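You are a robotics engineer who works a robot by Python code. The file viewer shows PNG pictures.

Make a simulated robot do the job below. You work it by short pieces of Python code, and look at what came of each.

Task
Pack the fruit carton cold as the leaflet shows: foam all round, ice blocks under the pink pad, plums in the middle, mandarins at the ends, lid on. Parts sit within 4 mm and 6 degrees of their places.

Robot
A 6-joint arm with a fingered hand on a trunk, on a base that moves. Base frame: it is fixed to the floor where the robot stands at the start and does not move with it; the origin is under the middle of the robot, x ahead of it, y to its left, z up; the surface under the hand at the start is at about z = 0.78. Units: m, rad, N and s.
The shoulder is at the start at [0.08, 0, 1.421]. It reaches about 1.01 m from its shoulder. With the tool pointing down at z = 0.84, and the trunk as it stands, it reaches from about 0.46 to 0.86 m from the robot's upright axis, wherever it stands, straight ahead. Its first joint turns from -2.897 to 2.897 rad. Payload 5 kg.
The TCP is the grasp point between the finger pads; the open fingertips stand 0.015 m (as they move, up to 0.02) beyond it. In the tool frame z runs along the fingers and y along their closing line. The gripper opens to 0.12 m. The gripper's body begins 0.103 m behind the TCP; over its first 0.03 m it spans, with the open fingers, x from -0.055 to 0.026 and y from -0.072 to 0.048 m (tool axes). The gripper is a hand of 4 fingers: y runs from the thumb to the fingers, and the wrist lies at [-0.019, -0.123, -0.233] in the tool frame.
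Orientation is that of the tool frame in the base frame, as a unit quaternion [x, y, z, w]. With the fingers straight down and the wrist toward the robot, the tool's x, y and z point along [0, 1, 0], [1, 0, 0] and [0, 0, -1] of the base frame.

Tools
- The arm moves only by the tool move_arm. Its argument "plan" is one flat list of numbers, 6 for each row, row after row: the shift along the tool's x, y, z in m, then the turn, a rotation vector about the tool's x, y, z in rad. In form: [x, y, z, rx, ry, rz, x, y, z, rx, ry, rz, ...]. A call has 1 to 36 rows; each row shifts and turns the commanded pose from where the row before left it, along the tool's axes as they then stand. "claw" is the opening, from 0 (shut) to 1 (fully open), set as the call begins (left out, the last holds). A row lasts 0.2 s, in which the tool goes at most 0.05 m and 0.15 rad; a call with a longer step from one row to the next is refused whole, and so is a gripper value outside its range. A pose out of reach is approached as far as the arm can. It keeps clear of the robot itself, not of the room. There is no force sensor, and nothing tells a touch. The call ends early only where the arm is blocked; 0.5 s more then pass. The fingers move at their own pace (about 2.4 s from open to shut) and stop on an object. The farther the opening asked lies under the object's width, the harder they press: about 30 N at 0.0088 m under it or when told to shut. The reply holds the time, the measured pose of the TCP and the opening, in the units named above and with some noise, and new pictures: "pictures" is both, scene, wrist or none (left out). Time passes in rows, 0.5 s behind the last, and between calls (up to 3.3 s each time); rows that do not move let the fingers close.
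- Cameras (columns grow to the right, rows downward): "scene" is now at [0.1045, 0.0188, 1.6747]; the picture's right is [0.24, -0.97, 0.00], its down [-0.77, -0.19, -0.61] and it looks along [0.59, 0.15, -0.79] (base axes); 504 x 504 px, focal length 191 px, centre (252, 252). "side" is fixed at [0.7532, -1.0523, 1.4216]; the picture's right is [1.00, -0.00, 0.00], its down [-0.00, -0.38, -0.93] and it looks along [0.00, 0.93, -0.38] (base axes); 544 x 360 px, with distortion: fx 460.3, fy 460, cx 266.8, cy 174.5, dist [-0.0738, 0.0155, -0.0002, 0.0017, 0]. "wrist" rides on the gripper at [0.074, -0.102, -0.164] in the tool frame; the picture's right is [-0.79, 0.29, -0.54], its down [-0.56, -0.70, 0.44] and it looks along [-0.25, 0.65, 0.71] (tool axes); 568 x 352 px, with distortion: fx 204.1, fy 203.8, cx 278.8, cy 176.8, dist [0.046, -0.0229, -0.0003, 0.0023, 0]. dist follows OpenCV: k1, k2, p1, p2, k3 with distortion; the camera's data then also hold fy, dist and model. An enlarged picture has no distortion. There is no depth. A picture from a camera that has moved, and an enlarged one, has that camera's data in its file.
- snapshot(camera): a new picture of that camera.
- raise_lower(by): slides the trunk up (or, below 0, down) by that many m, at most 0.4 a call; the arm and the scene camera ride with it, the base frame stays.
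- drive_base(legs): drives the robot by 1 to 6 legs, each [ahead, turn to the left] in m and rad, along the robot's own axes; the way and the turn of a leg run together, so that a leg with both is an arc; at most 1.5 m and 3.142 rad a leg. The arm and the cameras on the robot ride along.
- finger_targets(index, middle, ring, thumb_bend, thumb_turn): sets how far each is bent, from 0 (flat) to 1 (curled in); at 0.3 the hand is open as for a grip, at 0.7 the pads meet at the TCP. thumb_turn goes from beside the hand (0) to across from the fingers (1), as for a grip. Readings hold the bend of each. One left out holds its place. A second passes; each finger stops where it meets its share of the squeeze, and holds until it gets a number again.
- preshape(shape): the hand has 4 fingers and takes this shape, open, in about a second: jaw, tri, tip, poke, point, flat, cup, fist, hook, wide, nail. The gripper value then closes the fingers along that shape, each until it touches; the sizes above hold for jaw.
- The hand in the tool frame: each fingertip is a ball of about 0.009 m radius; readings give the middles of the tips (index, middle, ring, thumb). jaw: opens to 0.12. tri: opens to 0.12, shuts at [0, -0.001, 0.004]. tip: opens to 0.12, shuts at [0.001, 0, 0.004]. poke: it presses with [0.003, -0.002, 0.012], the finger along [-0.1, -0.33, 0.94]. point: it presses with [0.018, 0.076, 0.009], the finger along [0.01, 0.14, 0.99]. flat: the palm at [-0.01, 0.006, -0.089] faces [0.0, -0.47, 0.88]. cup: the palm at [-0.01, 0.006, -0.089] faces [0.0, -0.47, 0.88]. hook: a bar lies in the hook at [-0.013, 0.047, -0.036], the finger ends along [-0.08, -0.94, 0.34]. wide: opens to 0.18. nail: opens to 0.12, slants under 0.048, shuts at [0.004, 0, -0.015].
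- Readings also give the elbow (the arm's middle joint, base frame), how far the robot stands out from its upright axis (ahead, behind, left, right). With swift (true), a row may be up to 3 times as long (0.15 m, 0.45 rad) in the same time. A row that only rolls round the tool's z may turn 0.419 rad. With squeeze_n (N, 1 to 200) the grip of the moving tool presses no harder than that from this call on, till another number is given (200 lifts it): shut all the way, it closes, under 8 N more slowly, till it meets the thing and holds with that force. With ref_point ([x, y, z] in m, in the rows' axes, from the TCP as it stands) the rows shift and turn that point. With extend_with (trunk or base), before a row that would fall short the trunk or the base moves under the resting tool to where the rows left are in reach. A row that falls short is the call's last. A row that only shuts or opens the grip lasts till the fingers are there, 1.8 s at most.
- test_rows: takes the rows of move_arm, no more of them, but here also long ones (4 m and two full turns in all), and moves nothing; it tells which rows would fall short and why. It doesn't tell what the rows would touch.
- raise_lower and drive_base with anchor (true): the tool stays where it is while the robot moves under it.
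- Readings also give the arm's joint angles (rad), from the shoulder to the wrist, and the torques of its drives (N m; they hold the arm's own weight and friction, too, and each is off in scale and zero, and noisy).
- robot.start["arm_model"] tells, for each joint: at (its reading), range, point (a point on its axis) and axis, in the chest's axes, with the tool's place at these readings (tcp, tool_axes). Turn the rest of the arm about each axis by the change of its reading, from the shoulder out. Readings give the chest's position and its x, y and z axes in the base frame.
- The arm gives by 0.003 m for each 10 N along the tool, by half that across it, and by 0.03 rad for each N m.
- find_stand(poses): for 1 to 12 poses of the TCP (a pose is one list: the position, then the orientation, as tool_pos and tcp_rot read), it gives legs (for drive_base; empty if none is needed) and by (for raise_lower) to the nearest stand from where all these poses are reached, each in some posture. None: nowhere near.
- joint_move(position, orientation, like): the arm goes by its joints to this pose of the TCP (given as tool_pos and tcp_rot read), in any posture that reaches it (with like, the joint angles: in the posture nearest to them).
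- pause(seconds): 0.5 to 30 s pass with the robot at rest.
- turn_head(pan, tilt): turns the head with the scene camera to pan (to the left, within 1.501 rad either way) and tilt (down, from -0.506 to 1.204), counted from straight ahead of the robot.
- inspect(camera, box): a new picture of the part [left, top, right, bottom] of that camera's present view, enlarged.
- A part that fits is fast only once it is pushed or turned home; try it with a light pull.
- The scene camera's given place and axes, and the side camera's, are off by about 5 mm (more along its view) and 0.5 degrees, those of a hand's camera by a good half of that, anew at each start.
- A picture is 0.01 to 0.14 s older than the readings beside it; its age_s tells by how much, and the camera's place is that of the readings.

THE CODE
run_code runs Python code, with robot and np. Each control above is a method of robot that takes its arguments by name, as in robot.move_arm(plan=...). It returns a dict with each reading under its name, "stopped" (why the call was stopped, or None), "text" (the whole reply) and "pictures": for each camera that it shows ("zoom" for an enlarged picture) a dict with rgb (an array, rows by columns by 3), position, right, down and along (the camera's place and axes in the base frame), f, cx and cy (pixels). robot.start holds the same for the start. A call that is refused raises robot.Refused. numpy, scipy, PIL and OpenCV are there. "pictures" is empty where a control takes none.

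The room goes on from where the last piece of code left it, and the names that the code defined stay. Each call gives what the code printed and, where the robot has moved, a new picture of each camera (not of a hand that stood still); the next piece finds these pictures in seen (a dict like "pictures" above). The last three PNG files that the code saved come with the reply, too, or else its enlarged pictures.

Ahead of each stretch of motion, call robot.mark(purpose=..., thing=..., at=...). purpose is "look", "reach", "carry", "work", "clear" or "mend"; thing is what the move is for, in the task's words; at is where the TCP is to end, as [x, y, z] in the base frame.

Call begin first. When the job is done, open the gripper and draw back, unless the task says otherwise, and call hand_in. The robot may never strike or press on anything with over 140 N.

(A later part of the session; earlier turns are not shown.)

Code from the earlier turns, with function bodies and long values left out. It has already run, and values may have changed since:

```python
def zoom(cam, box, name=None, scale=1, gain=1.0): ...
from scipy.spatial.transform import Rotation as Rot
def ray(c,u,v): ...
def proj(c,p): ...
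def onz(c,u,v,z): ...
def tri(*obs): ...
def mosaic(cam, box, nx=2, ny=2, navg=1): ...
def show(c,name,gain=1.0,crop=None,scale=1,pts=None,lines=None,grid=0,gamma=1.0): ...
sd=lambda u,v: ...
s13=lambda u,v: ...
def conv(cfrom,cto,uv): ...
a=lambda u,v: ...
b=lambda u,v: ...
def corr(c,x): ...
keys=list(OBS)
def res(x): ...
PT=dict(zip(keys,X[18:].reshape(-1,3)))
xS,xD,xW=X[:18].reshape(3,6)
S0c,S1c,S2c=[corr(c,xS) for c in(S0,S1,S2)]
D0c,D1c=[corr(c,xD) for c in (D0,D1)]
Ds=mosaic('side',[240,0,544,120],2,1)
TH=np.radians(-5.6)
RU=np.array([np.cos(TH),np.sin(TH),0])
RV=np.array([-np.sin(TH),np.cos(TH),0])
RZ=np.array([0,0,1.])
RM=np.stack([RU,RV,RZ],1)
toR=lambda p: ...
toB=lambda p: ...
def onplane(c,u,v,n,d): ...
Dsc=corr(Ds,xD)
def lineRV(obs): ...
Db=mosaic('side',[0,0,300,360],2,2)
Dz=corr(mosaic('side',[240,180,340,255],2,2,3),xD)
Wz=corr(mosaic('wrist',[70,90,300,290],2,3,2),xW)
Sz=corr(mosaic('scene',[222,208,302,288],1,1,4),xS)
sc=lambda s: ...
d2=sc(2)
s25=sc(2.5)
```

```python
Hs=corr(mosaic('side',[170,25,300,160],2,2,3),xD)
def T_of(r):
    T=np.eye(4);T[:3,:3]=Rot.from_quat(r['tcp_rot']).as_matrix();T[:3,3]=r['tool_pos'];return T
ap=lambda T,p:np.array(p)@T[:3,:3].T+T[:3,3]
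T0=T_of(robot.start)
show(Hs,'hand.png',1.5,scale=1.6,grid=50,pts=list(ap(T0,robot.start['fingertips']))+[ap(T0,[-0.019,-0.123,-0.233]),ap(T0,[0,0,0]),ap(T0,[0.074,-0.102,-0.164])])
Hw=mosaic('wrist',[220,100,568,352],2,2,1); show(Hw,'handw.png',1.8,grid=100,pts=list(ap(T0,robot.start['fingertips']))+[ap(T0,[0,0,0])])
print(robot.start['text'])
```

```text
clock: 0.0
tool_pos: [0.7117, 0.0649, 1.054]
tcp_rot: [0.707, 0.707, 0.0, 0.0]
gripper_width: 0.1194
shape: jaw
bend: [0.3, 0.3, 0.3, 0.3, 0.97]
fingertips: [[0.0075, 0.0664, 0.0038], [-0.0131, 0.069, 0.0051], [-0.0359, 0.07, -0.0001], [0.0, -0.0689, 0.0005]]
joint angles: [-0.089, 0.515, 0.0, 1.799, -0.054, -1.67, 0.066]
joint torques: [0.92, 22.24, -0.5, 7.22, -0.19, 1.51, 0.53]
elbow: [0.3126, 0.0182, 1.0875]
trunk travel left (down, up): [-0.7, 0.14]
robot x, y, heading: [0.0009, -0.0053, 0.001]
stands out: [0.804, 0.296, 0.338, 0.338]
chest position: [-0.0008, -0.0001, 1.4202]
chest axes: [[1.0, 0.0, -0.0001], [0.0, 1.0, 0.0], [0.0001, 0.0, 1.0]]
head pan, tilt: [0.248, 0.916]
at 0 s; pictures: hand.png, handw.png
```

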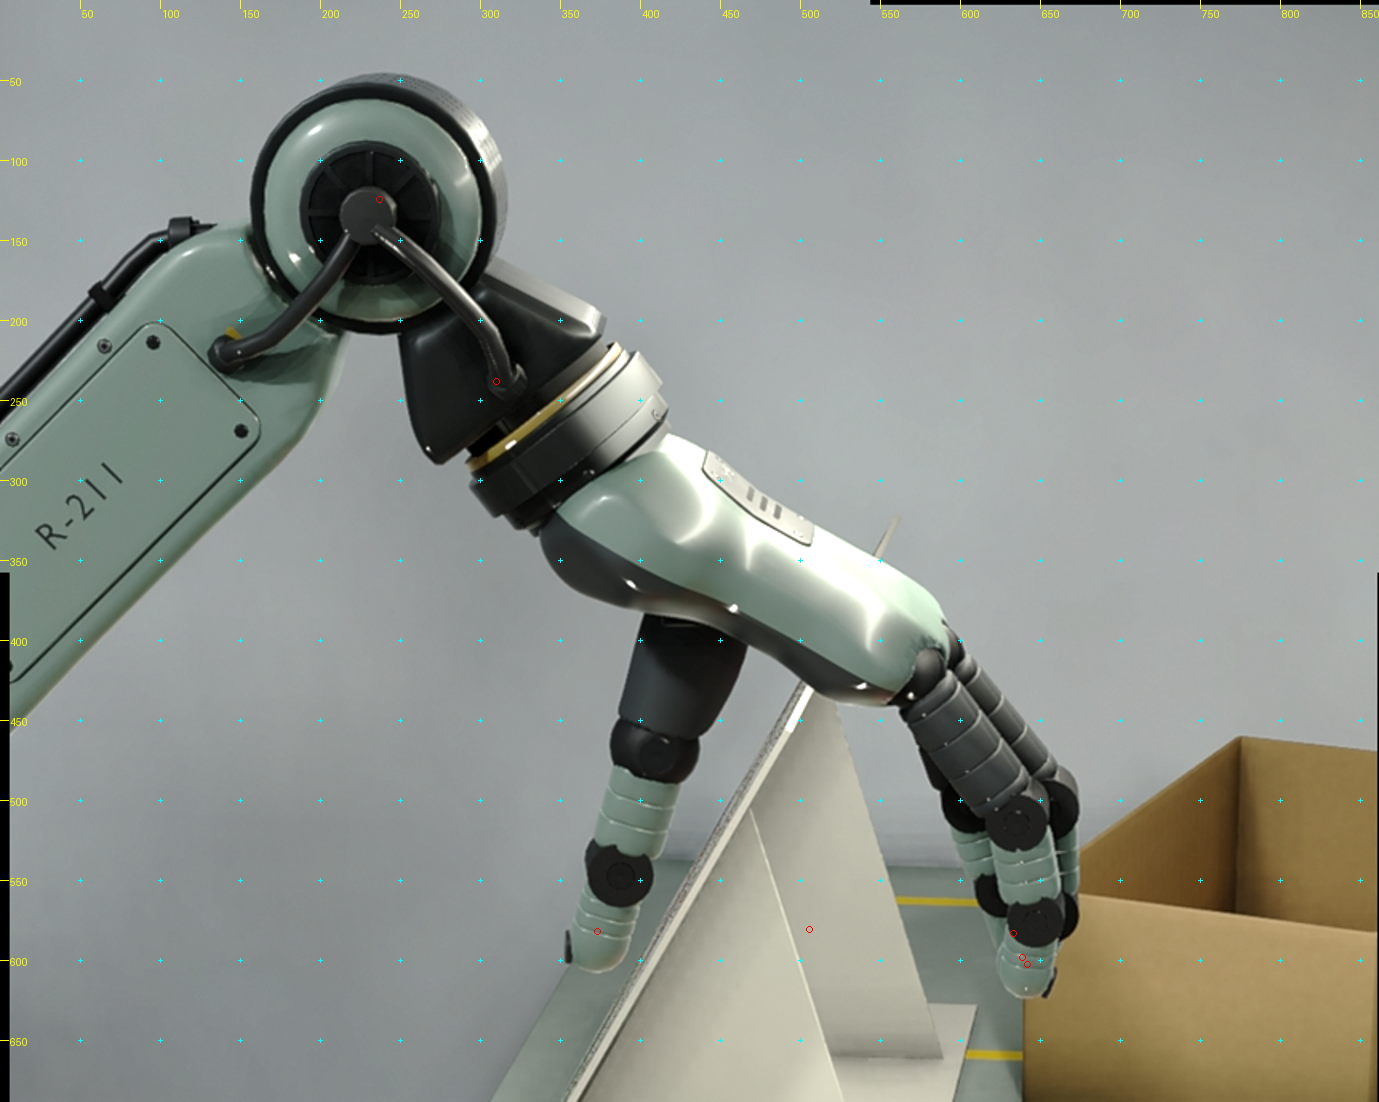

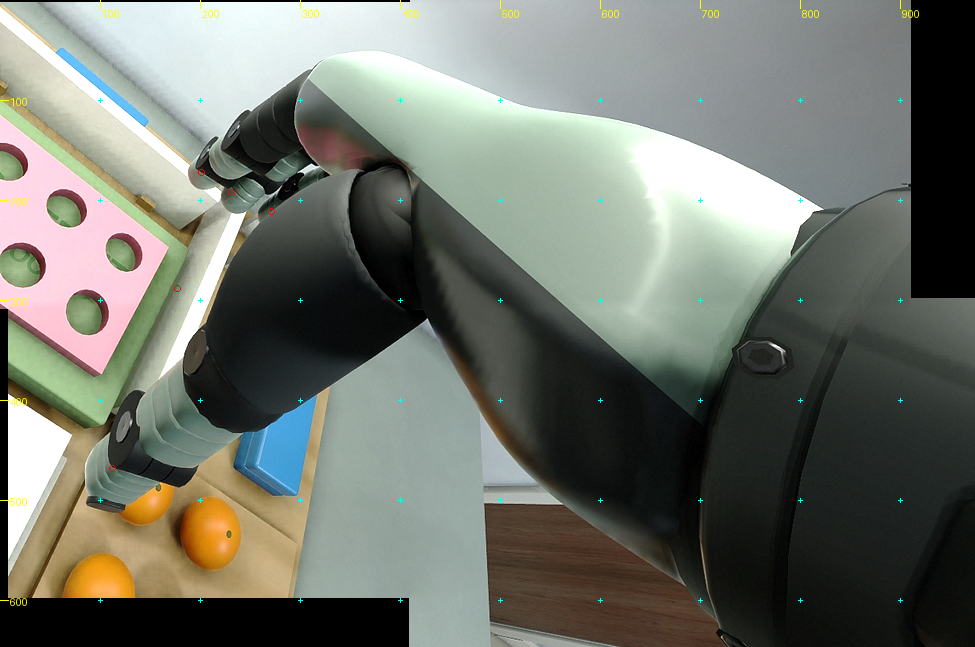

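```python
s16=sc(1.6); T0i=np.linalg.inv(T0)
for nm,uv,x in [('rMCP',(915,675),-.036),('rPIP',(1016,823),-.036),('rDIP',(1035,921),-.036),('rTip',(1028,966),-.036),('mPIP',(1049,805),-.014),('mDIP',(1051,915),-.014),('tBase',(695,600),0),('tMCP',(657,751),-.008),('tIP',(621,876),-.008),('tTip',(598,938),0)]:
    print(nm,ap(T0i,onplane(Hs,*s16(*uv),T0[:3,0],T0[:3,0]@T0[:3,3]+x)))
AM=robot.start['arm_model']
JI=[0,1,3,4,5,6]
q_at=np.array(AM['at']);AX=np.array(AM['axis']);AP=np.array(AM['point']);QR=np.array(AM['range'])
Ttool0=np.eye(4);Ttool0[:3,:3]=Rot.from_matrix(np.array(AM['tool_axes']).T).as_matrix();Ttool0[:3,3]=AM['tcp']
def rotm(a,t):
    a=a/np.linalg.norm(a);K=np.array([[0,-a[2],a[1]],[a[2],0,-a[0]],[-a[1],a[0],0]]);return np.eye(3)+np.sin(t)*K+(1-np.cos(t))*K@K
def fk(q,full=False):
    T=np.eye(4);pts=[];axs=[]
    for i in JI:
        pts.append(T[:3,:3]@AP[i]+T[:3,3]);axs.append(T[:3,:3]@AX[i])
        R=rotm(AX[i],q[i]-q_at[i]);M=np.eye(4);M[:3,:3]=R;M[:3,3]=AP[i]-R@AP[i];T=T@M
    T=T@Ttool0
    return (T,np.array(pts),np.array(axs)) if full else T
def chestT(x,y,h,z):
    T=np.eye(4);T[:3,:3]=rotm(RZ,h);T[:3,3]=[x,y,z];return T
def ik(T,C,q0,it=60):
    Tt=np.linalg.inv(C)@T;q=np.array(q0,float)
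    for k in range(it):
        Tc,pts,axs=fk(q,True)
        e=np.r_[Tt[:3,3]-Tc[:3,3],0.3*Rot.from_matrix(Tt[:3,:3]@Tc[:3,:3].T).as_rotvec()]
        if np.linalg.norm(e)<1e-5:break
        J=np.r_[np.cross(axs,Tc[:3,3]-pts).T,0.3*axs.T]
        dq=J.T@np.linalg.solve(J@J.T+1e-4*np.eye(6),e);dq*=min(1,0.4/np.abs(dq).max())
        q[JI]+=dq;q=np.clip(q,QR[:,0],QR[:,1])
    return q,np.linalg.norm(e)
def armpts(q,C):
    _,p,_=fk(q,True);return ap(C,p)
def pose(p,yaw=0,pitch=0,roll=0):
    # p in room frame; yaw(deg): direction of tool y from room u; pitch about tool x, roll about tool y
    R0=np.array([[0,1,0],[1,0,0],[0,0,-1.]]).T
    R=rotm(RZ,TH+np.radians(yaw))@R0@rotm(np.array([1.,0,0]),np.radians(pitch))@rotm(np.array([0,1.,0]),np.radians(roll))
    T=np.eye(4);T[:3,:3]=R;T[:3,3]=toB(p);return T
def standT(u,v,hdeg,z):
    p=toB([u,v,0]);return chestT(p[0],p[1],TH+np.radians(hdeg),z)
def segdist(a,b,c,d,n=25):
    A=a+np.linspace(0,1,n)[:,None]*(b-a);t=np.clip((A-c)@(d-c)/((d-c)@(d-c)),0,1)
    return np.linalg.norm(A-(c+t[:,None]*(d-c)),axis=1).min()
LT0,LT1=toB([0.657,0.42,1.0425]),toB([0.657,0.84,1.0425])
def leafclear(q,C):
    p=armpts(q,C);return min(segdist(p[3],p[4],LT0,LT1)-0.045,segdist(p[2],p[3],LT0,LT1)-0.058,segdist(p[1],p[2],LT0,LT1)-0.058)
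cy=np.radians(71.2);cl=np.array([np.cos(cy),np.sin(cy),0]);cc=np.array([0.866,0.816,0])
tg={'floor':pose(cc+[0,0,.795],71.2),'icenear':pose(cc-0.09*cl+[0,0,.812],71.2),'icefar':pose(cc+0.09*cl+[0,0,.812],71.2),'endfar':pose(cc+0.13*cl+[0,0,.87],71.2),
    'pickE2':pose([1.005,-0.074,.86],0),'pickIceA':pose([.815,-.118,.81],90)}
for v in(0.0,0.2,0.4,0.55,0.7):
    out=[]
    for k,T in tg.items():
        best=None
        for z in np.arange(1.1,1.57,0.03):
            C=standT(0.15,v,0,z);q,e=ik(T,C,q_at)
            if e<1e-3 and q[3]>0.3:
                c=leafclear(q,C)
                if best is None or c>best[0]:best=(round(c,3),round(z,2))
        out.append((k,None if best is None else tuple(map(float,best))))
    print(v,out)
```

```text
rMCP [-0.036   0.0347 -0.0936]
rPIP [-0.036   0.0659 -0.0466]
rDIP [-0.036   0.0721 -0.0146]
rTip [-0.036   0.07    0.0003]
mPIP [-0.014   0.0769 -0.0459]
mDIP [-0.014   0.0779 -0.0094]
tBase [-0.     -0.0344 -0.1086]
tMCP [-0.008  -0.0472 -0.0621]
tIP [-0.008  -0.06   -0.0208]
tTip [-0.     -0.069   0.0027]
0.0 [('floor', None), ('icenear', None), ('icefar', None), ('endfar', None), ('pickE2', (0.431, 1.43)), ('pickIceA', (0.509, 1.4))]
0.2 [('floor', None), ('icenear', (0.021, 1.1)), ('icefar', None), ('endfar', None), ('pickE2', (0.342, 1.31)), ('pickIceA', None)]
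0.4 [('floor', (0.06, 1.1)), ('icenear', (0.056, 1.1)), ('icefar', (-0.039, 1.1)), ('endfar', None), ('pickE2', None), ('pickIceA', None)]
0.55 [('floor', (0.078, 1.1)), ('icenear', (0.063, 1.1)), ('icefar', (0.052, 1.1)), ('endfar', (0.028, 1.34)), ('pickE2', None), ('pickIceA', None)]
0.7 [('floor', (0.082, 1.1)), ('icenear', (0.047, 1.16)), ('icefar', (0.074, 1.1)), ('endfar', (0.045, 1.43)), ('pickE2', None), ('pickIceA', None)]
at 0 s; pictures: none, as the robot has not moved
```

```python
def boxd(P,c,h,R=np.eye(3)):
    q=np.abs((P-np.array(c))@R)-np.array(h); return np.linalg.norm(np.maximum(q,0),axis=-1)+np.minimum(q.max(-1),0)
la=np.arctan2(0.657-0.508,1.0425-0.781)
ENV={'leaflet':([0.5825,0.631,0.912],[0.004,0.212,0.152],rotm(np.array([0,1.,0]),la)),
 'brace':([0.64,0.63,0.86],[0.04,0.15,0.09],np.eye(3)),
 'shelf':([0.95,0.2,1.6],[0.152,0.9,0.22],np.eye(3)),
 'wall':([1.193,0,1],[0.1,3,2],np.eye(3)),'lwall':([0,1.19,1],[3,0.1,2],np.eye(3)),
 'table':([0.781,0.295,0.76],[0.312,0.795,0.02],np.eye(3))}
def seg(a,b,r,n): return [np.r_[np.array(a)+(np.array(b)-np.array(a))*t,r] for t in np.linspace(0,1,n)]
HBODY=np.array(seg([-.019,-.123,-.233],[-.019,-.075,-.168],.045,4)+seg([-.025,-.05,-.135],[-.03,.025,-.098],.024,5)+seg([0,-.05,-.135],[0,.025,-.098],.024,5)+[[.08,-.11,-.175,.028]])
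def armsph(q,C):
    p=armpts(q,C);return np.array(seg(p[1],p[2],.06,8)+seg(p[2],p[4],.047,10))
def envclear(S,env=ENV):
    P=toR(S[:,:3]);return {k:float((boxd(P,*v)-S[:,3]).min().round(3)) for k,v in env.items()}
def hsph(T,H): return np.c_[ap(T,H[:,:3]),H[:,3]]
def ev(T,C,q0=q_at):
    q,e=ik(T,C,q0);S=np.r_[armsph(q,C),hsph(T,HBODY)];c=envclear(S);k=min(c,key=c.get)
    return q,e,k,c[k]
for F in[(0.08,0.5,81),(0.08,0.55,82),(0.08,0.6,82.5)]:
  for z in(1.33,1.36,1.39,1.42):
    C=standT(*F,z)
    q,e,k,c=ev(pose([.866,.816,.87],-18.8),C,[1,.5,0,1.5,0,-1.5,0]);q2,e2,k2,c2=ev(T0,C,[1.9,.5,0,1.5,0,-1.5,0])
    print(F,z,q.round(2),round(e,4),k,c,'| anchor',q2.round(2),round(e2,4))
def worklist(cu,cv):
    return {'foam':pose([.604,.223,.815],90),'foamP':pose([cu,cv,.795],0),'L1':pose([.944,.216,.86],0),'L1P':pose([cu,cv+.055,.86],-90),'L2':pose([.882,.04,.86],90),'L2P':pose([cu,cv-.085,.83],90),
    'E1':pose([.945,-.074,.86],0),'E1P':pose([cu-.14,cv,.83],0),'E1Pup':pose([cu-.12,cv,.98],0),'E2':pose([1.005,-.074,.86],0),'E2P':pose([cu+.14,cv,.83],0),'E2P180':pose([cu+.14,cv,.83],-180),
    'iA':pose([.815,-.118,.805],90),'iA-':pose([.815,-.118,.805],-90),'iB':pose([.983,.233,.805],0),'iP':pose([cu-.08,cv,.805],0),'iP180':pose([cu+.08,cv,.805],-180),'lid':pose([.805,.215,.81],0),'lidP':pose([cu,cv,.88],-90)}
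for W in[(0.14,0,0,1.33),(0.14,-0.05,0,1.30),(0.16,-0.05,0,1.33)]:
    C=standT(*W);print(W)
    for k,T in worklist(.67,-.32).items():
        yaw=np.arctan2(T[1,1],T[0,1]);rad=np.arctan2(T[1,3]-C[1,3],T[0,3]-C[0,3]);rel=(yaw-rad+np.pi)%(2*np.pi)-np.pi
        q,e,kk,c=ev(T,C,[-(rad-TH),.7,0,1.2,0,-1.3,-rel]);print('  ',k,q.round(2),round(e,4),kk,c)
```

```text
(0.08, 0.5, 81) 1.33 [ 1.04  0.98  0.    0.61 -0.45 -1.11  0.81] 0.0 leaflet 0.02 | anchor [ 2.19  1.03  0.    1.06  0.48 -1.63 -0.73] 0.0
(0.08, 0.5, 81) 1.36 [ 1.04  1.02  0.    0.44 -0.48 -0.99  0.88] 0.0 leaflet 0.03 | anchor [ 2.19  0.99  0.    1.05  0.48 -1.58 -0.75] 0.0
(0.08, 0.5, 81) 1.39 [ 1.04  1.15  0.    0.07 -0.57 -0.78  1.02] 0.0066 leaflet 0.044 | anchor [ 2.19  0.96  0.    1.02  0.48 -1.53 -0.78] 0.0
(0.08, 0.5, 81) 1.42 [ 1.04  1.13  0.    0.03 -0.58 -0.73  1.04] 0.0241 leaflet 0.046 | anchor [ 2.19  0.93  0.    0.98  0.48 -1.48 -0.81] 0.0
(0.08, 0.55, 82) 1.33 [ 1.12  0.9   0.    0.77 -0.4  -1.16  0.7 ] 0.0 leaflet 0.013 | anchor [ 2.25  1.16  0.    0.78  0.5  -1.51 -0.84] 0.0
(0.08, 0.55, 82) 1.36 [ 1.12  0.91  0.    0.67 -0.42 -1.07  0.74] 0.0 leaflet 0.02 | anchor [ 2.25  1.13  0.    0.76  0.5  -1.47 -0.86] 0.0
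(0.08, 0.55, 82) 1.39 [ 1.12  0.94  0.    0.51 -0.45 -0.96  0.81] 0.0 leaflet 0.03 | anchor [ 2.25  1.1   0.    0.72  0.51 -1.41 -0.89] 0.0
(0.08, 0.55, 82) 1.42 [ 1.12  1.01  0.    0.27 -0.51 -0.81  0.91] 0.0037 leaflet 0.042 | anchor [ 2.25  1.09  0.    0.66  0.51 -1.35 -0.93] 0.0
(0.08, 0.6, 82.5) 1.33 [ 1.2   0.84  0.    0.88 -0.36 -1.18  0.61] 0.0 leaflet 0.009 | anchor [ 2.3   1.38  0.    0.29  0.53 -1.3  -1.01] 0.009
(0.08, 0.6, 82.5) 1.36 [ 1.2   0.84  0.    0.79 -0.37 -1.1   0.64] 0.0 leaflet 0.015 | anchor [ 2.3   1.32  0.    0.35  0.53 -1.29 -1.01] 0.0115
(0.08, 0.6, 82.5) 1.39 [ 1.2   0.86  0.    0.68 -0.39 -1.01  0.69] 0.0 leaflet 0.023 | anchor [ 2.3   1.19  0.    0.54  0.52 -1.34 -0.97] 0.0133
(0.08, 0.6, 82.5) 1.42 [ 1.2   0.9   0.    0.5  -0.43 -0.88  0.75] 0.0 leaflet 0.033 | anchor [ 2.3   1.32  0.    0.16  0.56 -1.14 -1.1 ] 0.0255
(0.14, 0, 0, 1.33)
   foam [-0.24  0.14  0.    1.89  0.64 -1.8  -1.1 ] 0.0 table 0.109
   foamP [ 0.8   0.25  0.    1.67  0.45 -1.46 -0.75] 0.0 table 0.089
   L1 [-0.32  0.71  0.    1.12 -0.2  -1.21  0.33] 0.0 wall 0.1
   L1P [ 0.32  0.26  0.    1.86 -0.63 -1.83  0.99] 0.0 table 0.142
   L2 [ 0.12  0.91  0.    0.72  0.65 -1.69 -1.63] 0.0 wall 0.144
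   L2P [ 0.84  1.08  0.    0.28  0.43 -1.85 -2.4 ] 0.004 table 0.124
   E1 [ 0.15  0.64  0.    1.24  0.1  -1.24 -0.16] 0.0 wall 0.099
   E1P [ 1.07  0.09  0.    2.    0.56 -1.72 -0.88] 0.0 table 0.124
   E1Pup [ 1.02  0.33  0.    2.19  0.62 -2.01 -0.59] 0.0218 table 0.18
   E2 [ 0.14  0.83  0.    0.88  0.1  -1.07 -0.16] 0.0 wall 0.039
   E2P [ 0.63  0.54  0.    1.33  0.37 -1.34 -0.62] 0.0 table 0.124
   E2P180 [ 0.4   1.22  0.    0.03 -0.22 -1.81  2.76] 0.0598 wall 0.115
   iA [ 0.37  0.8   0.    0.77  0.61 -1.79 -1.87] 0.0 table 0.099
   iA- [-0.01  0.52  0.    1.29 -0.66 -1.76  1.43] 0.0 table 0.099
   iB [-0.32  0.88  0.    0.62 -0.25 -0.89  0.42] 0.0 wall 0.061
   iP [ 0.94  0.14  0.    1.86  0.51 -1.58 -0.83] 0.0 table 0.099
   iP180 [ 0.43  1.13  0.    0.12 -0.26 -1.83  2.72] 0.0262 table 0.099
   lid [-0.4   0.34  0.    1.6  -0.24 -1.33  0.38] 0.0 table 0.104
   lidP [ 0.43  0.33  0.    1.82 -0.6  -1.8   0.89] 0.0 table 0.142
(0.14, -0.05, 0, 1.3)
   foam [-0.36  0.2   0.    1.91  0.62 -1.8  -0.98] 0.0 table 0.109
   foamP [ 0.72  0.19  0.    1.85  0.41 -1.53 -0.63] 0.0 table 0.089
   L1 [-0.39  0.77  0.    1.08 -0.24 -1.25  0.39] 0.0 wall 0.1
   L1P [ 0.21  0.27  0.    1.95 -0.69 -1.96  1.  ] 0.0 table 0.114
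   L2 [ 0.05  0.89  0.    0.85  0.65 -1.73 -1.51] 0.0 wall 0.144
   L2P [ 0.8   0.84  0.    0.87  0.52 -2.01 -2.18] 0.0505 table 0.124
   E1 [ 0.07  0.64  0.    1.32  0.04 -1.32 -0.07] 0.0 wall 0.099
   E1P [ 1.    0.02  0.    2.18  0.54 -1.78 -0.77] 0.0 table 0.124
   E1Pup [ 0.95  0.33  0.    2.35  0.64 -2.01 -0.45] 0.0642 table 0.151
   E2 [ 0.07  0.82  0.    0.99  0.04 -1.16 -0.07] 0.0 wall 0.039
   E2P [ 0.55  0.49  0.    1.51  0.33 -1.43 -0.51] 0.0 table 0.124
   E2P180 [ 0.34  1.24  0.    0.07 -0.21 -1.85  2.8 ] 0.0402 wall 0.115
   iA [ 0.3   0.74  0.    0.99  0.65 -1.87 -1.72] 0.0 table 0.099
   iA- [-0.1   0.54  0.    1.34 -0.68 -1.87  1.45] 0.0 table 0.099
   iB [-0.39  0.96  0.    0.55 -0.29 -0.92  0.5 ] 0.0 wall 0.061
   iP [ 0.86  0.07  0.    2.03  0.48 -1.64 -0.71] 0.0 table 0.099
   iP180 [ 0.37  1.02  0.    0.41 -0.24 -2.01  2.73] 0.0125 table 0.099
   lid [-0.49  0.41  0.    1.58 -0.29 -1.4   0.45] 0.0 table 0.104
   lidP [ 0.33  0.33  0.    1.93 -0.66 -1.94  0.9 ] 0.0 table 0.113
(0.16, -0.05, 0, 1.33)
   foam [-0.37  0.13  0.    1.9   0.6  -1.73 -1.01] 0.0 table 0.109
   foamP [ 0.76  0.14  0.    1.83  0.43 -1.48 -0.69] 0.0 table 0.089
   L1 [-0.4   0.7   0.    1.12 -0.25 -1.23  0.41] 0.0 wall 0.1
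   L1P [ 0.22  0.19  0.    1.96 -0.67 -1.91  1.04] 0.0 table 0.136
   L2 [ 0.05  0.81  0.    0.93  0.65 -1.73 -1.51] 0.0 wall 0.144
   L2P [ 0.82  0.78  0.    0.89  0.5  -2.01 -2.22] 0.0419 table 0.124
   E1 [ 0.07  0.57  0.    1.36  0.05 -1.29 -0.07] 0.0 wall 0.099
   E1P [ 1.05 -0.04  0.    2.15  0.56 -1.72 -0.85] 0.0 table 0.124
   E1Pup [ 1.    0.24  0.    2.35  0.63 -2.01 -0.53] 0.0408 table 0.166
   E2 [ 0.07  0.74  0.    1.05  0.04 -1.15 -0.07] 0.0 wall 0.039
   E2P [ 0.57  0.42  0.    1.52  0.34 -1.39 -0.54] 0.0 table 0.124
   E2P180 [ 0.35  1.18  0.    0.1  -0.21 -1.85  2.8 ] 0.0329 wall 0.115
   iA [ 0.31  0.67  0.    1.03  0.64 -1.86 -1.75] 0.0 table 0.099
   iA- [-0.1   0.47  0.    1.36 -0.67 -1.84  1.48] 0.0 table 0.099
   iB [-0.4   0.88  0.    0.63 -0.3  -0.92  0.51] 0.0 wall 0.061
   iP [ 0.91  0.02  0.    2.01  0.49 -1.59 -0.79] 0.0 table 0.099
   iP180 [ 0.38  0.92  0.    0.54 -0.25 -2.01  2.72] 0.0196 table 0.099
   lid [-0.51  0.34  0.    1.58 -0.3  -1.36  0.48] 0.0 table 0.104
   lidP [ 0.34  0.25  0.    1.95 -0.64 -1.88  0.93] 0.0 table 0.133
at 0 s; pictures: none, as the robot has not moved
```

```python
from scipy.spatial.transform import Slerp
LOG=[]
ST={'r':robot.start,'cmd':T_of(robot.start)}
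def chest_of(r):
    C=np.eye(4);C[:3,:3]=Rot.from_matrix(np.array(r['chest axes']).T).as_matrix();C[:3,3]=r['chest position'];return C
def desc(T):
    R=np.array([[0,1,0],[1,0,0],[0,0,-1.]]).T
    M=R.T@rotm(RZ,-TH)@T[:3,:3]
    a=Rot.from_matrix(M).as_euler('ZXY',degrees=True)
    return f"uvz={toR(T[:3,3]).round(4)} yaw={-a[0]:.2f} pitch={a[1]:.2f} roll={a[2]:.2f}"
def took(r,rebase=False,quiet=False):
    ST['r']=r;LOG.append({k:v for k,v in r.items() if k!='pictures'})
    T=T_of(r)
    if rebase: ST['cmd']=T
    if not quiet:
        print(f"t={r['clock']} stop={r['stopped']} {desc(T)} err={(toR(T[:3,3]-ST['cmd'][:3,3])*1000).round(1)} w={r['gripper_width']} q={r['joint angles']} trunk={r['chest position'][2]}")
    return r
pF=toB([0.08,0.55,0]);hF=np.arctan2(pF[1],pF[0]);dF=np.hypot(*pF[:2]);print(hF,dF)
for f,h in[(0,.5),(0,1),(.5,1),(1,1)]:
    q,e,k,c=ev(T0,chestT(pF[0]*f,pF[1]*f,hF*h,1.42),[h*hF+f*.8,.6,0,1.5,0,-1.5,0]);print(q.round(2),e.round(4),k,c)
robot.mark(purpose='reach',thing='carton',at=list(T0[:3,3]))
r=took(robot.drive_base(legs=[[0,float(hF)],[float(dF),0]],anchor=True),True)
print(r['text'])
r=took(robot.turn_head(pan=-1.15,tilt=0.85))
```

```text
1.3286163103085702 0.5557877292636102
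[ 0.67  0.55  0.    1.74  0.   -1.64 -0.01] 0.0 shelf 0.185
[ 1.38  0.64  0.    1.57  0.03 -1.56 -0.05] 0.0 shelf 0.185
[ 1.87  0.68  0.    1.5   0.31 -1.6  -0.44] 0.0 shelf 0.185
[ 2.25  1.08  0.    0.67  0.51 -1.35 -0.93] 0.0 shelf 0.185
t=20.2 stop=None uvz=[0.703  0.1421 1.0556] yaw=5.92 pitch=0.24 roll=0.08 err=[0. 0. 0.] w=0.1196 q=[2.124, 0.859, 0.0, 1.133, 0.447, -1.517, -0.714] trunk=1.4212
clock: 20.2
tool_pos: [0.7135, 0.0728, 1.0556]
tcp_rot: [0.705, 0.709, -0.001, -0.002]
gripper_width: 0.1196
shape: jaw
bend: [0.3, 0.3, 0.3, 0.3, 0.97]
fingertips: [[0.0075, 0.0664, 0.0038], [-0.0131, 0.069, 0.0051], [-0.0359, 0.07, -0.0001], [0.0, -0.0689, 0.0005]]
joint angles: [2.124, 0.859, 0.0, 1.133, 0.447, -1.517, -0.714]
joint torques: [0.44, 28.73, 0.3, 9.04, 0.74, 1.14, 0.24]
elbow: [0.3618, 0.286, 1.184]
trunk travel left (down, up): [-0.7, 0.14]
robot x, y, heading: [0.1097, 0.4458, 1.328]
stands out: [0.296, 0.325, 0.338, 0.77]
chest position: [0.1089, 0.4468, 1.4212]
chest axes: [[0.2379, 0.9713, -0.0002], [-0.9713, 0.2379, 0.0002], [0.0002, 0.0002, 1.0]]
head pan, tilt: [0.248, 0.916]
cut short: leg 2
t=22.2 stop=None uvz=[0.7029 0.1417 1.0556] yaw=5.92 pitch=0.08 roll=0.08 err=[-0.1 -0.4  0. ] w=0.1196 q=[2.124, 0.859, 0.0, 1.134, 0.445, -1.517, -0.714] trunk=1.4212
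at 22 s; pictures: scene, wrist, side
```

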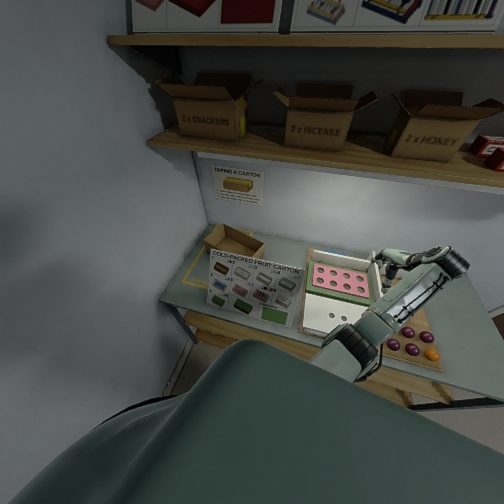

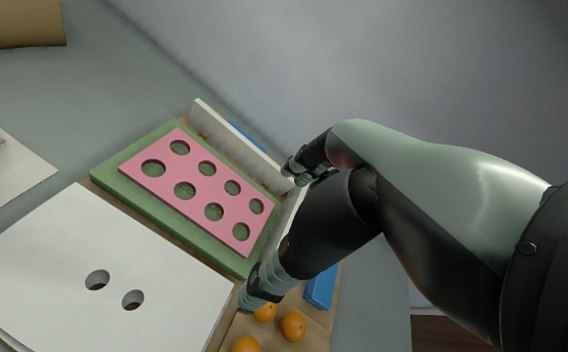

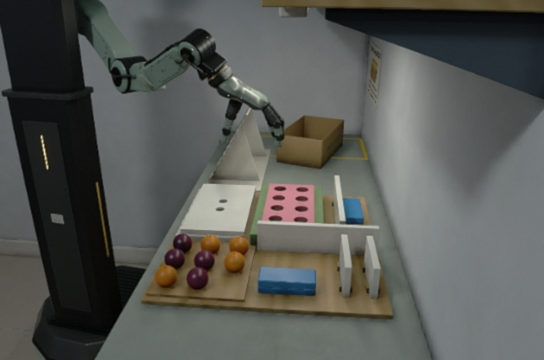

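```python
S3=mosaic('scene',[200,220,310,330],2,2,3); show(S3,'s3.png',2.0,scale=1.5,grid=100)
S4=mosaic('scene',[295,240,405,350],2,2,2); show(S4,'s4.png',1.3,scale=1.5,grid=100)
r=robot.snapshot(camera='scene'); print(r.keys()); print({k:v for k,v in r['pictures']['scene'].items() if k!='rgb'})
```

```text
dict_keys(['stopped', 'text', 'taken', 'pictures'])
{'position': array([0.1963, 0.4885, 1.6799]), 'right': array([ 0.1778, -0.9841, -0.0001]), 'down': array([-0.7404, -0.1337, -0.6588]), 'along': array([ 0.6482,  0.1173, -0.7524]), 'f': 191.3, 'cx': 252.0, 'cy': 252.0, 'age_s': 0.031}
at 22 s; pictures: s3.png, s4.png
```

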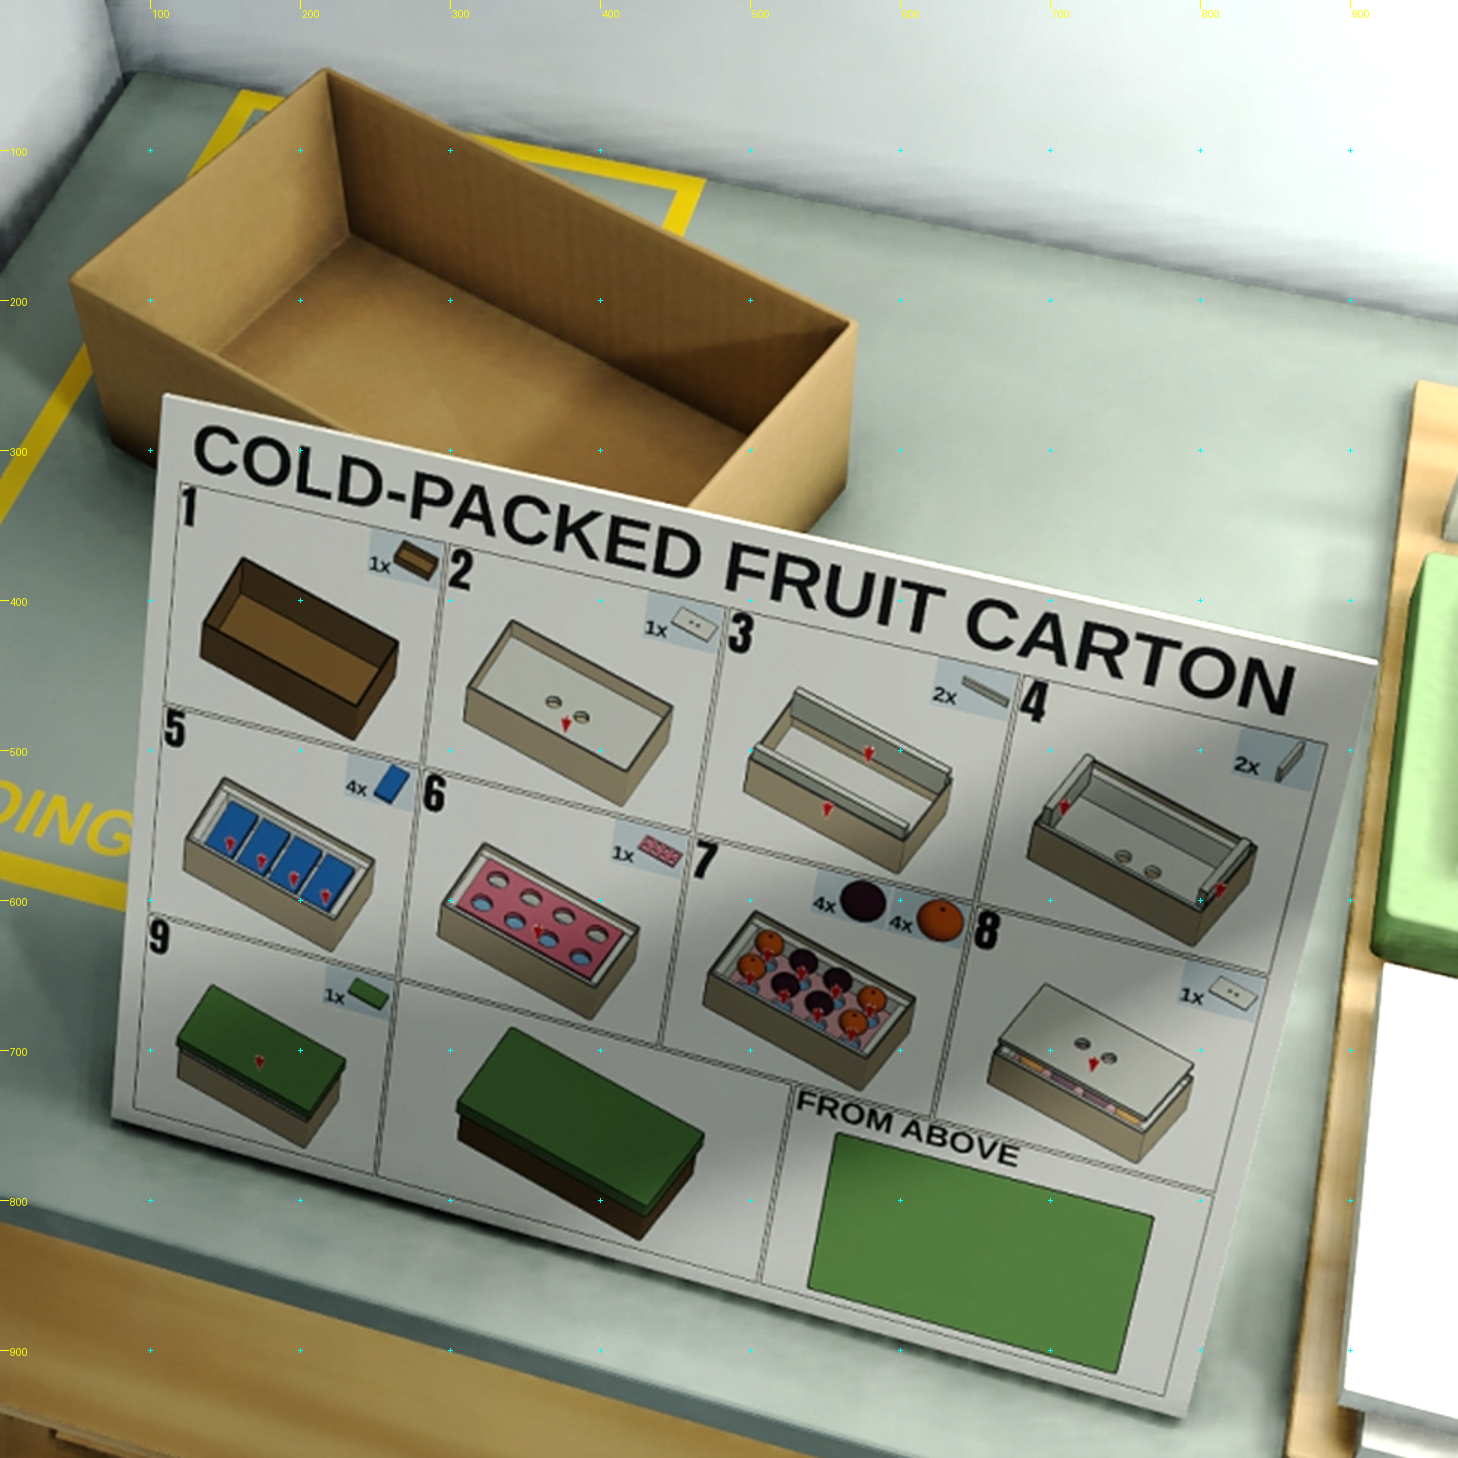

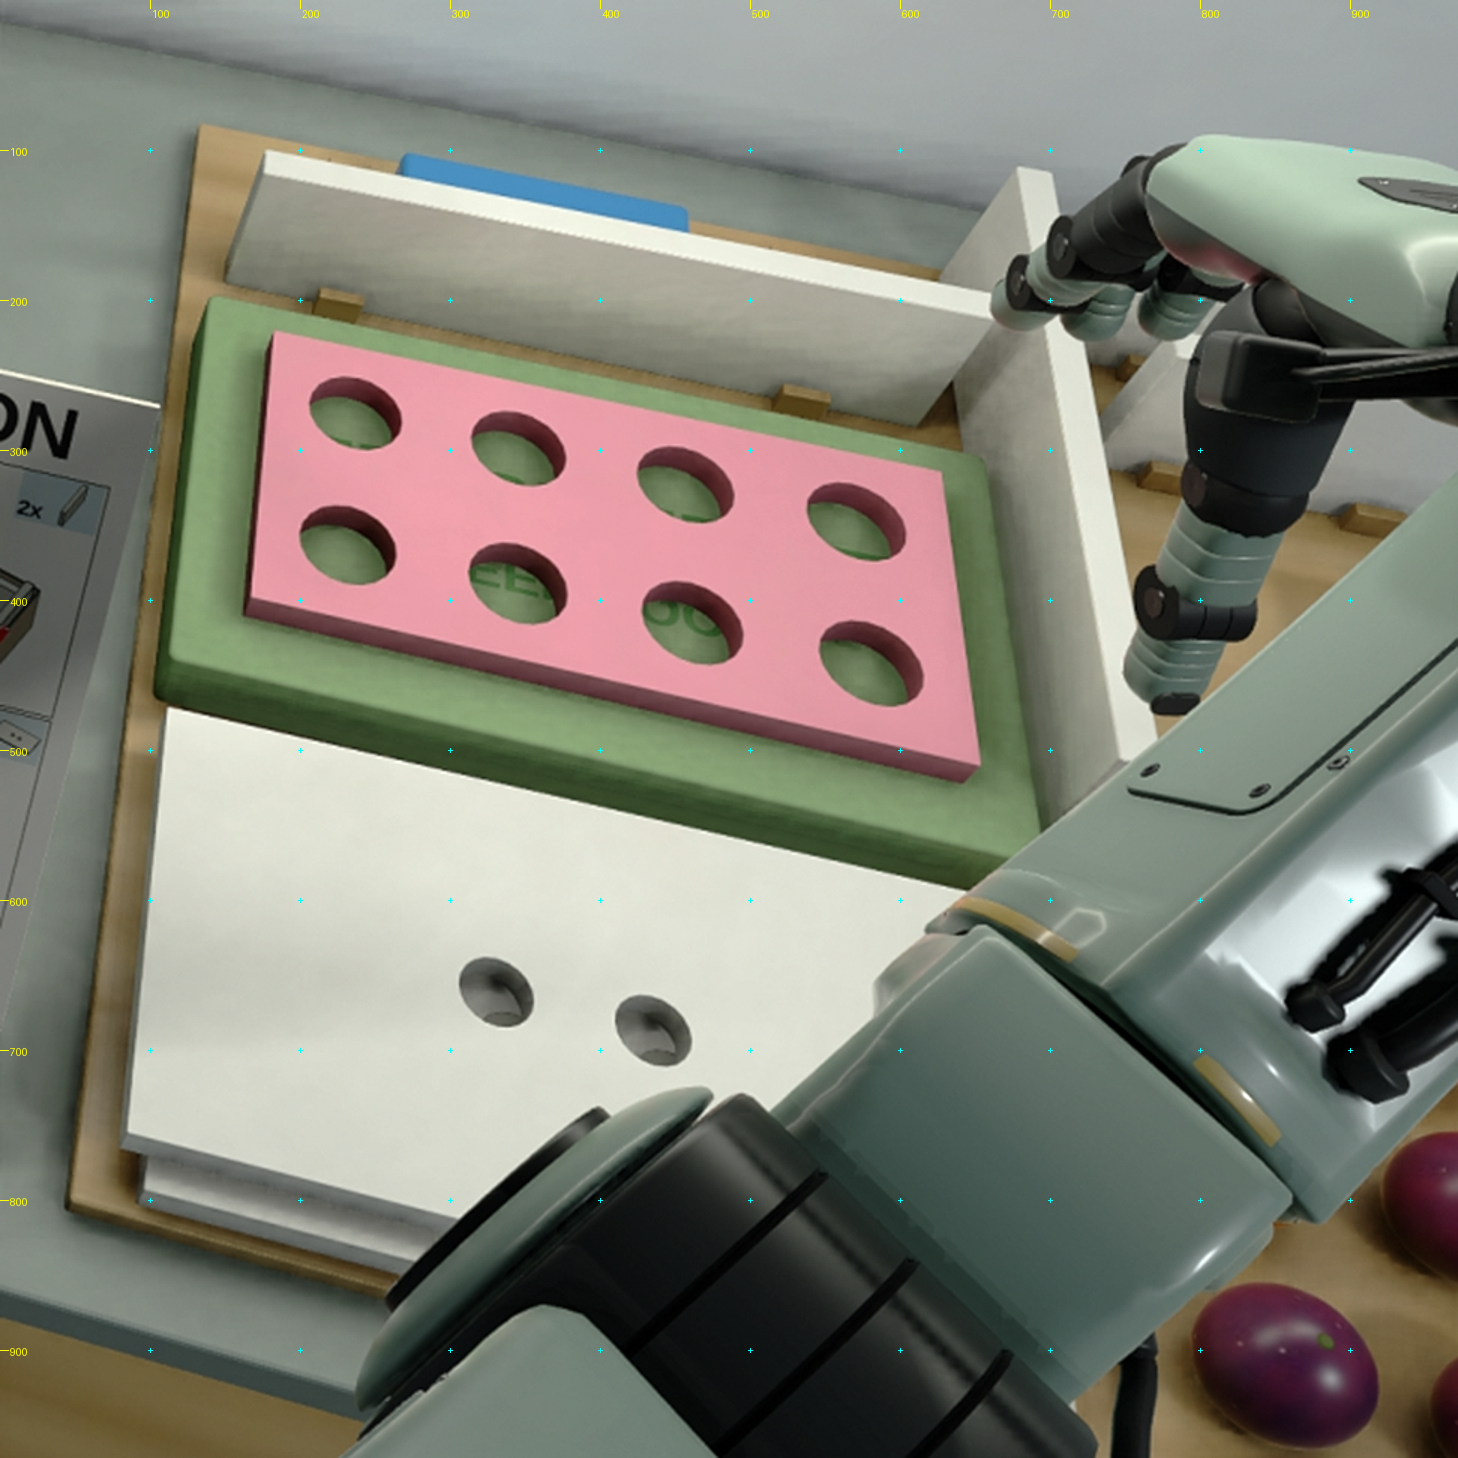

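```python
robot.mark(purpose='reach',thing='carton',at=list(toB([.866,.816,.872])))
r=took(robot.drive_base(legs=[[0.12,0]]),True)
r=took(robot.preshape(shape='wide'));print(r['fingertips'],r['bend'],r['robot x, y, heading'])
Tn=T_of(r)
def boxaround(cam,pts,m=6):
    c=robot.snapshot(camera=cam)['pictures'][cam];uv=proj(c,np.array(pts));H,W=c['rgb'].shape[:2]
    return [max(0,uv[:,0].min()-m),max(0,uv[:,1].min()-m),min(W,uv[:,0].max()+m),min(H,uv[:,1].max()+m)]
bx=boxaround('side',ap(Tn,[[0,-.13,.03],[0,.13,.03],[0,-.13,-.16],[0,.13,-.16]]))
Hw1=corr(mosaic('side',bx,1,1,4),xD);show(Hw1,'hand.png',1.5,scale=2.5,grid=50,pts=list(ap(Tn,r['fingertips']))+[Tn[:3,3]]);Tw1=Tn
```

```text
t=23.9 stop=None uvz=[0.7215 0.2637 1.054 ] yaw=6.09 pitch=0.16 roll=0.00 err=[0. 0. 0.] w=0.1196 q=[2.124, 0.859, 0.0, 1.134, 0.445, -1.517, -0.714] trunk=1.4203
t=24.8 stop=None uvz=[0.7207 0.2633 1.0542] yaw=6.09 pitch=0.00 roll=0.00 err=[-0.8 -0.4  0.2] w=0.178 q=[2.124, 0.859, 0.0, 1.134, 0.447, -1.517, -0.714] trunk=1.4206
[[0.0079, 0.097, -0.018], [-0.0135, 0.0978, -0.0164], [-0.0358, 0.0975, -0.021], [-0.0009, -0.1007, -0.0182]] [0.15, 0.16, 0.13, 0.0, 1.0] [0.1369, 0.5638, 1.333]
at 25 s; pictures: scene, wrist, side, hand.png
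```

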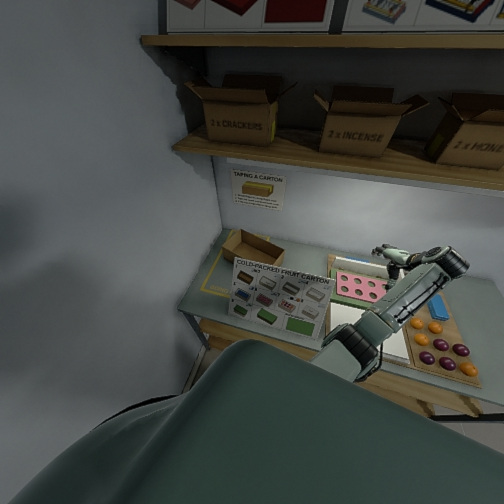

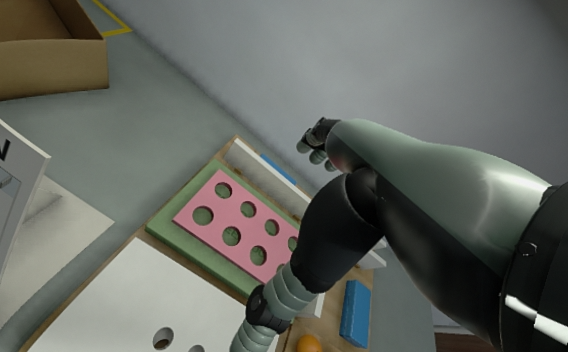

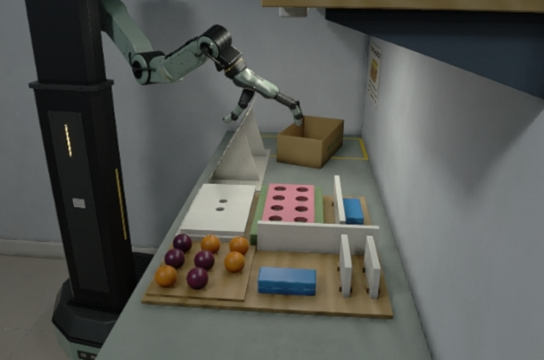

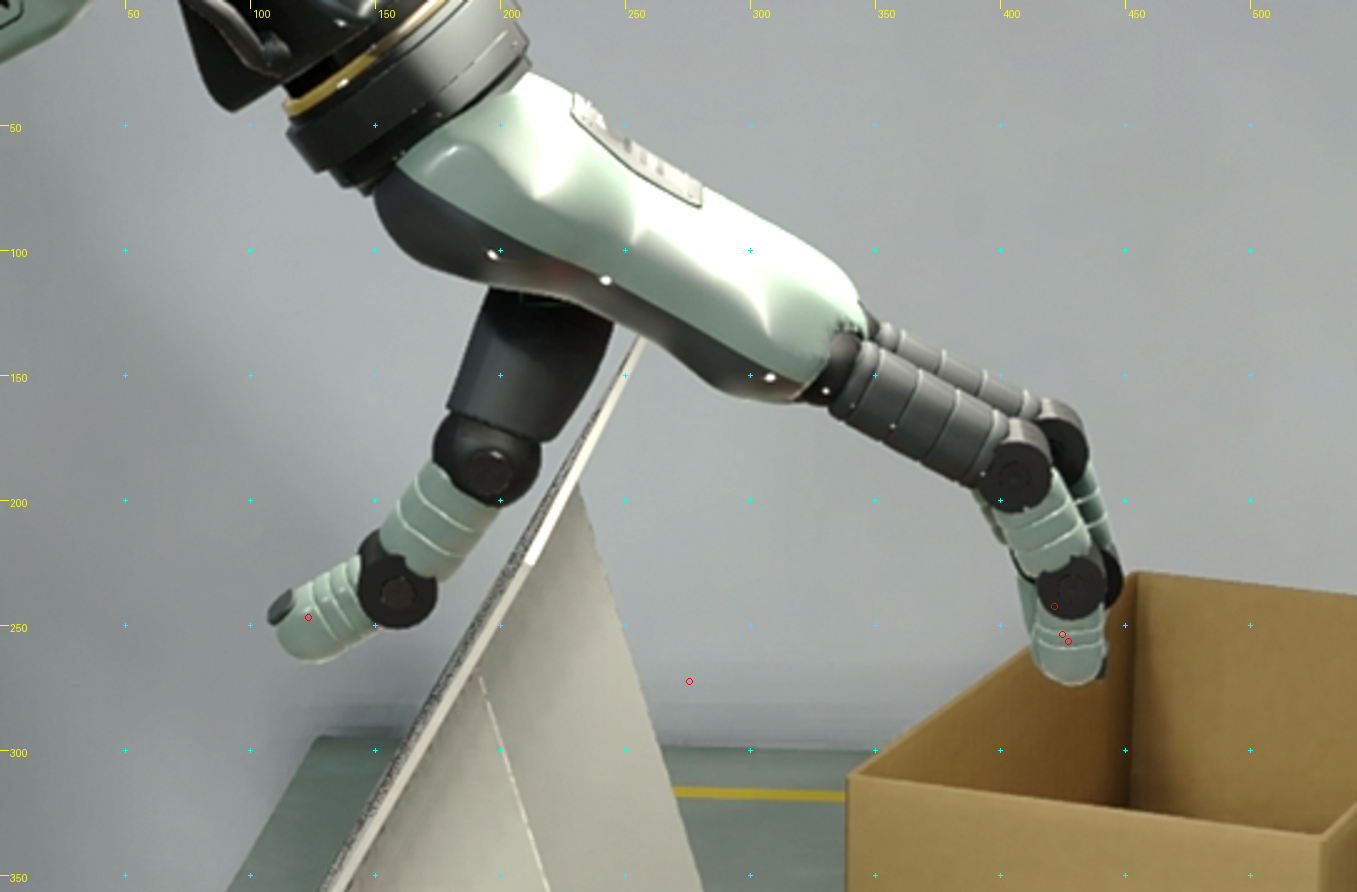

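```python
def tinterp(A,B,t):
    T=np.eye(4);T[:3,3]=A[:3,3]*(1-t)+B[:3,3]*t
    T[:3,:3]=A[:3,:3]@Rot.from_rotvec(t*Rot.from_matrix(A[:3,:3].T@B[:3,:3]).as_rotvec()).as_matrix();return T
def tdist(A,B): return np.linalg.norm(A[:3,3]-B[:3,3]),np.linalg.norm(Rot.from_matrix(A[:3,:3].T@B[:3,:3]).as_rotvec())
def build(wps,start=None,acc=0.35):
    """wps: list of (T, blend radius, speed in m/row on the way to it). Returns list of poses, one a row."""
    P=[ST['cmd'] if start is None else start]+[w[0] for w in wps];n=len(wps)
    L=[max(tdist(P[i],P[i+1])[0],tdist(P[i],P[i+1])[1]/3,1e-6) for i in range(n)]
    fin=[0]*n;fout=[0]*n
    for i in range(n-1):
        fout[i]=min(wps[i][1]/L[i],0.5 if i>0 else 0.9);fin[i+1]=min(wps[i][1]/L[i+1],0.5 if i<n-2 else 0.9)
    D=[P[0]];V=[wps[0][2]]
    for i in range(n):
        m=max(2,int(L[i]/0.002))
        for t in np.linspace(fin[i],1-fout[i],m)[1:]: D.append(tinterp(P[i],P[i+1],t));V.append(wps[i][2])
        if i<n-1 and fout[i]>0:
            A=D[-1];B=tinterp(P[i+1],P[i+2],fin[i+1]);m=max(4,int(2*wps[i][1]/0.002))
            for t in np.linspace(0,1,m)[1:]:
                D.append(tinterp(tinterp(A,P[i+1],t),tinterp(P[i+1],B,t),t));V.append(wps[i][2]*(1-t)+wps[i+1][2]*t)
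    ds=np.array([max(tdist(D[i],D[i+1])[0],tdist(D[i],D[i+1])[1]/3,1e-9) for i in range(len(D)-1)])
    V=np.minimum(np.array(V,float),0.046);a=acc*0.04
    for i in range(n-1):
        if wps[i][1]==0:
            j=int(np.argmin([sum(tdist(d,P[i+1])) for d in D]));V[j]=min(V[j],0.004)
    V[0]=min(V[0],0.004);V[-1]=min(V[-1],0.003)
    for i in range(len(ds)): V[i+1]=min(V[i+1],np.sqrt(V[i]**2+2*a*ds[i]))
    for i in range(len(ds)-1,-1,-1): V[i]=min(V[i],np.sqrt(V[i+1]**2+2*a*ds[i]))
    t=np.r_[0,np.cumsum(ds/(0.5*(V[1:]+V[:-1])))];N=max(1,int(np.ceil(t[-1]-0.05)))
    out=[]
    for k in range(1,N+1):
        x=min(t[-1]*k/N,t[-1]);j=min(np.searchsorted(t,x,side='right')-1,len(ds)-1);out.append(tinterp(D[j],D[j+1],(x-t[j])/(t[j+1]-t[j])))
    out[-1]=P[-1];return out
def torows(Ps,start=None):
    A=ST['cmd'] if start is None else start;rows=[]
    for B in Ps:
        M=np.linalg.inv(A)@B;rows+=list(M[:3,3])+list(Rot.from_matrix(M[:3,:3]).as_rotvec());A=B
    return [round(float(x),6) for x in rows]
def check(Ps,C=None,q=None,extra=None,verbose=True,env=None):
    C=chest_of(ST['r']) if C is None else C;q=np.array(ST['r']['joint angles']) if q is None else q
    best={};emax=0;qs=[]
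    for T in Ps:
        q,e=ik(T,C,q);emax=max(emax,e);qs.append(q)
        S=np.r_[armsph(q,C),hsph(T,HBODY)]
        if extra is not None: S=np.r_[S,hsph(T,extra)]
        for k,v in envclear(S,env or ENV).items(): best[k]=min(best.get(k,9),v)
    qs=np.array(qs)
    if verbose: print(f"rows={len(Ps)} ikerr={emax:.4f} elbow=[{qs[:,3].min():.2f},{qs[:,3].max():.2f}] wrist={qs[:,5].min():.2f} j7=[{qs[:,6].min():.2f},{qs[:,6].max():.2f}] sh={qs[:,1].min():.2f}",{k:v for k,v in best.items() if v<0.08})
    return qs
def test(Ps):
    for i in range(0,len(Ps),36):
        pass
    r=robot.test_rows(plan=torows(Ps if len(Ps)<=36 else Ps[1::2]+[Ps[-1]]));print('test:',r['text'])
def run(Ps,quiet=False,**kw):
    kw.setdefault('pictures','none')
    for i in range(0,len(Ps),36):
        ch=Ps[i:i+36];r=robot.move_arm(plan=torows(ch),**kw);ST['cmd']=ch[-1];took(r,quiet=quiet)
        extra=[l for l in r['text'].split('\n') if not any(l.startswith(k) for k in r.keys())]
        if extra: print('   !',extra)
        if r['stopped'] or tdist(T_of(r),ch[-1])[0]>0.012: print('   !! off');ST['cmd']=T_of(r);r['off']=True;break
    return r
def mark(purpose,thing,T): robot.mark(purpose=purpose,thing=thing,at=[round(float(x),4) for x in T[:3,3]])
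FING=np.array(seg([0,-.035,-.11],[0,-.07,.002],.016,5)+sum([seg([x,.036,-.094],[x,.075,-.046],.012,3)+seg([x,.075,-.046],[x,.07,.005],.011,3) for x in(.008,-.036)],[]))
ST['cmd']=T_of(ST['r'])
CC=(toR(PT['c_nl'])+toR(PT['c_fr']))/2;d=toR(PT['c_fl'])-toR(PT['c_fr']);CY=np.degrees(np.arctan2(d[1],d[0]))-90;print(CC,CY)
def cpos(dx,dy,z): # dx along tool x, dy along tool y
    T=pose([CC[0],CC[1],z],CY);T[:3,3]=ap(T,[dx,dy,0]);return T
Ph=build([(pose([.85,.40,1.03],-4),.12,.046),(cpos(0.007,-0.003,.945),0,.04)])
check(Ph,extra=FING);test(Ph)
C=chest_of(ST['r'])
for dz in(0,-.02,-.03,-.04):
    C2=C.copy();C2[2,3]+=dz;check([cpos(0.007,-0.003,.868)],C2,np.array([1.2,.9,0,.6,-.4,-1,.7]))
```

```text
[0.866  0.8165 0.8914] -18.717564398880327
rows=18 ikerr=0.0000 elbow=[0.80,1.15] wrist=-1.50 j7=[-0.69,0.68] sh=0.75 {'leaflet': 0.078}
test: every row is in reach
fingertips at the last pose, as now bent (base frame): [[1.033, 0.703, 0.963], [1.025, 0.682, 0.962], [1.016, 0.662, 0.966], [0.85, 0.776, 0.964]]
rows=1 ikerr=0.0000 elbow=[0.39,0.39] wrist=-0.85 j7=[0.85,0.85] sh=0.95 {'leaflet': 0.036}
rows=1 ikerr=0.0000 elbow=[0.56,0.56] wrist=-0.95 j7=[0.78,0.78] sh=0.90 {'leaflet': 0.027}
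rows=1 ikerr=0.0000 elbow=[0.61,0.61] wrist=-0.99 j7=[0.76,0.76] sh=0.89 {'leaflet': 0.024}
rows=1 ikerr=0.0000 elbow=[0.66,0.66] wrist=-1.03 j7=[0.74,0.74] sh=0.88 {'leaflet': 0.021}
at 25 s; pictures: scene, wrist, side
```

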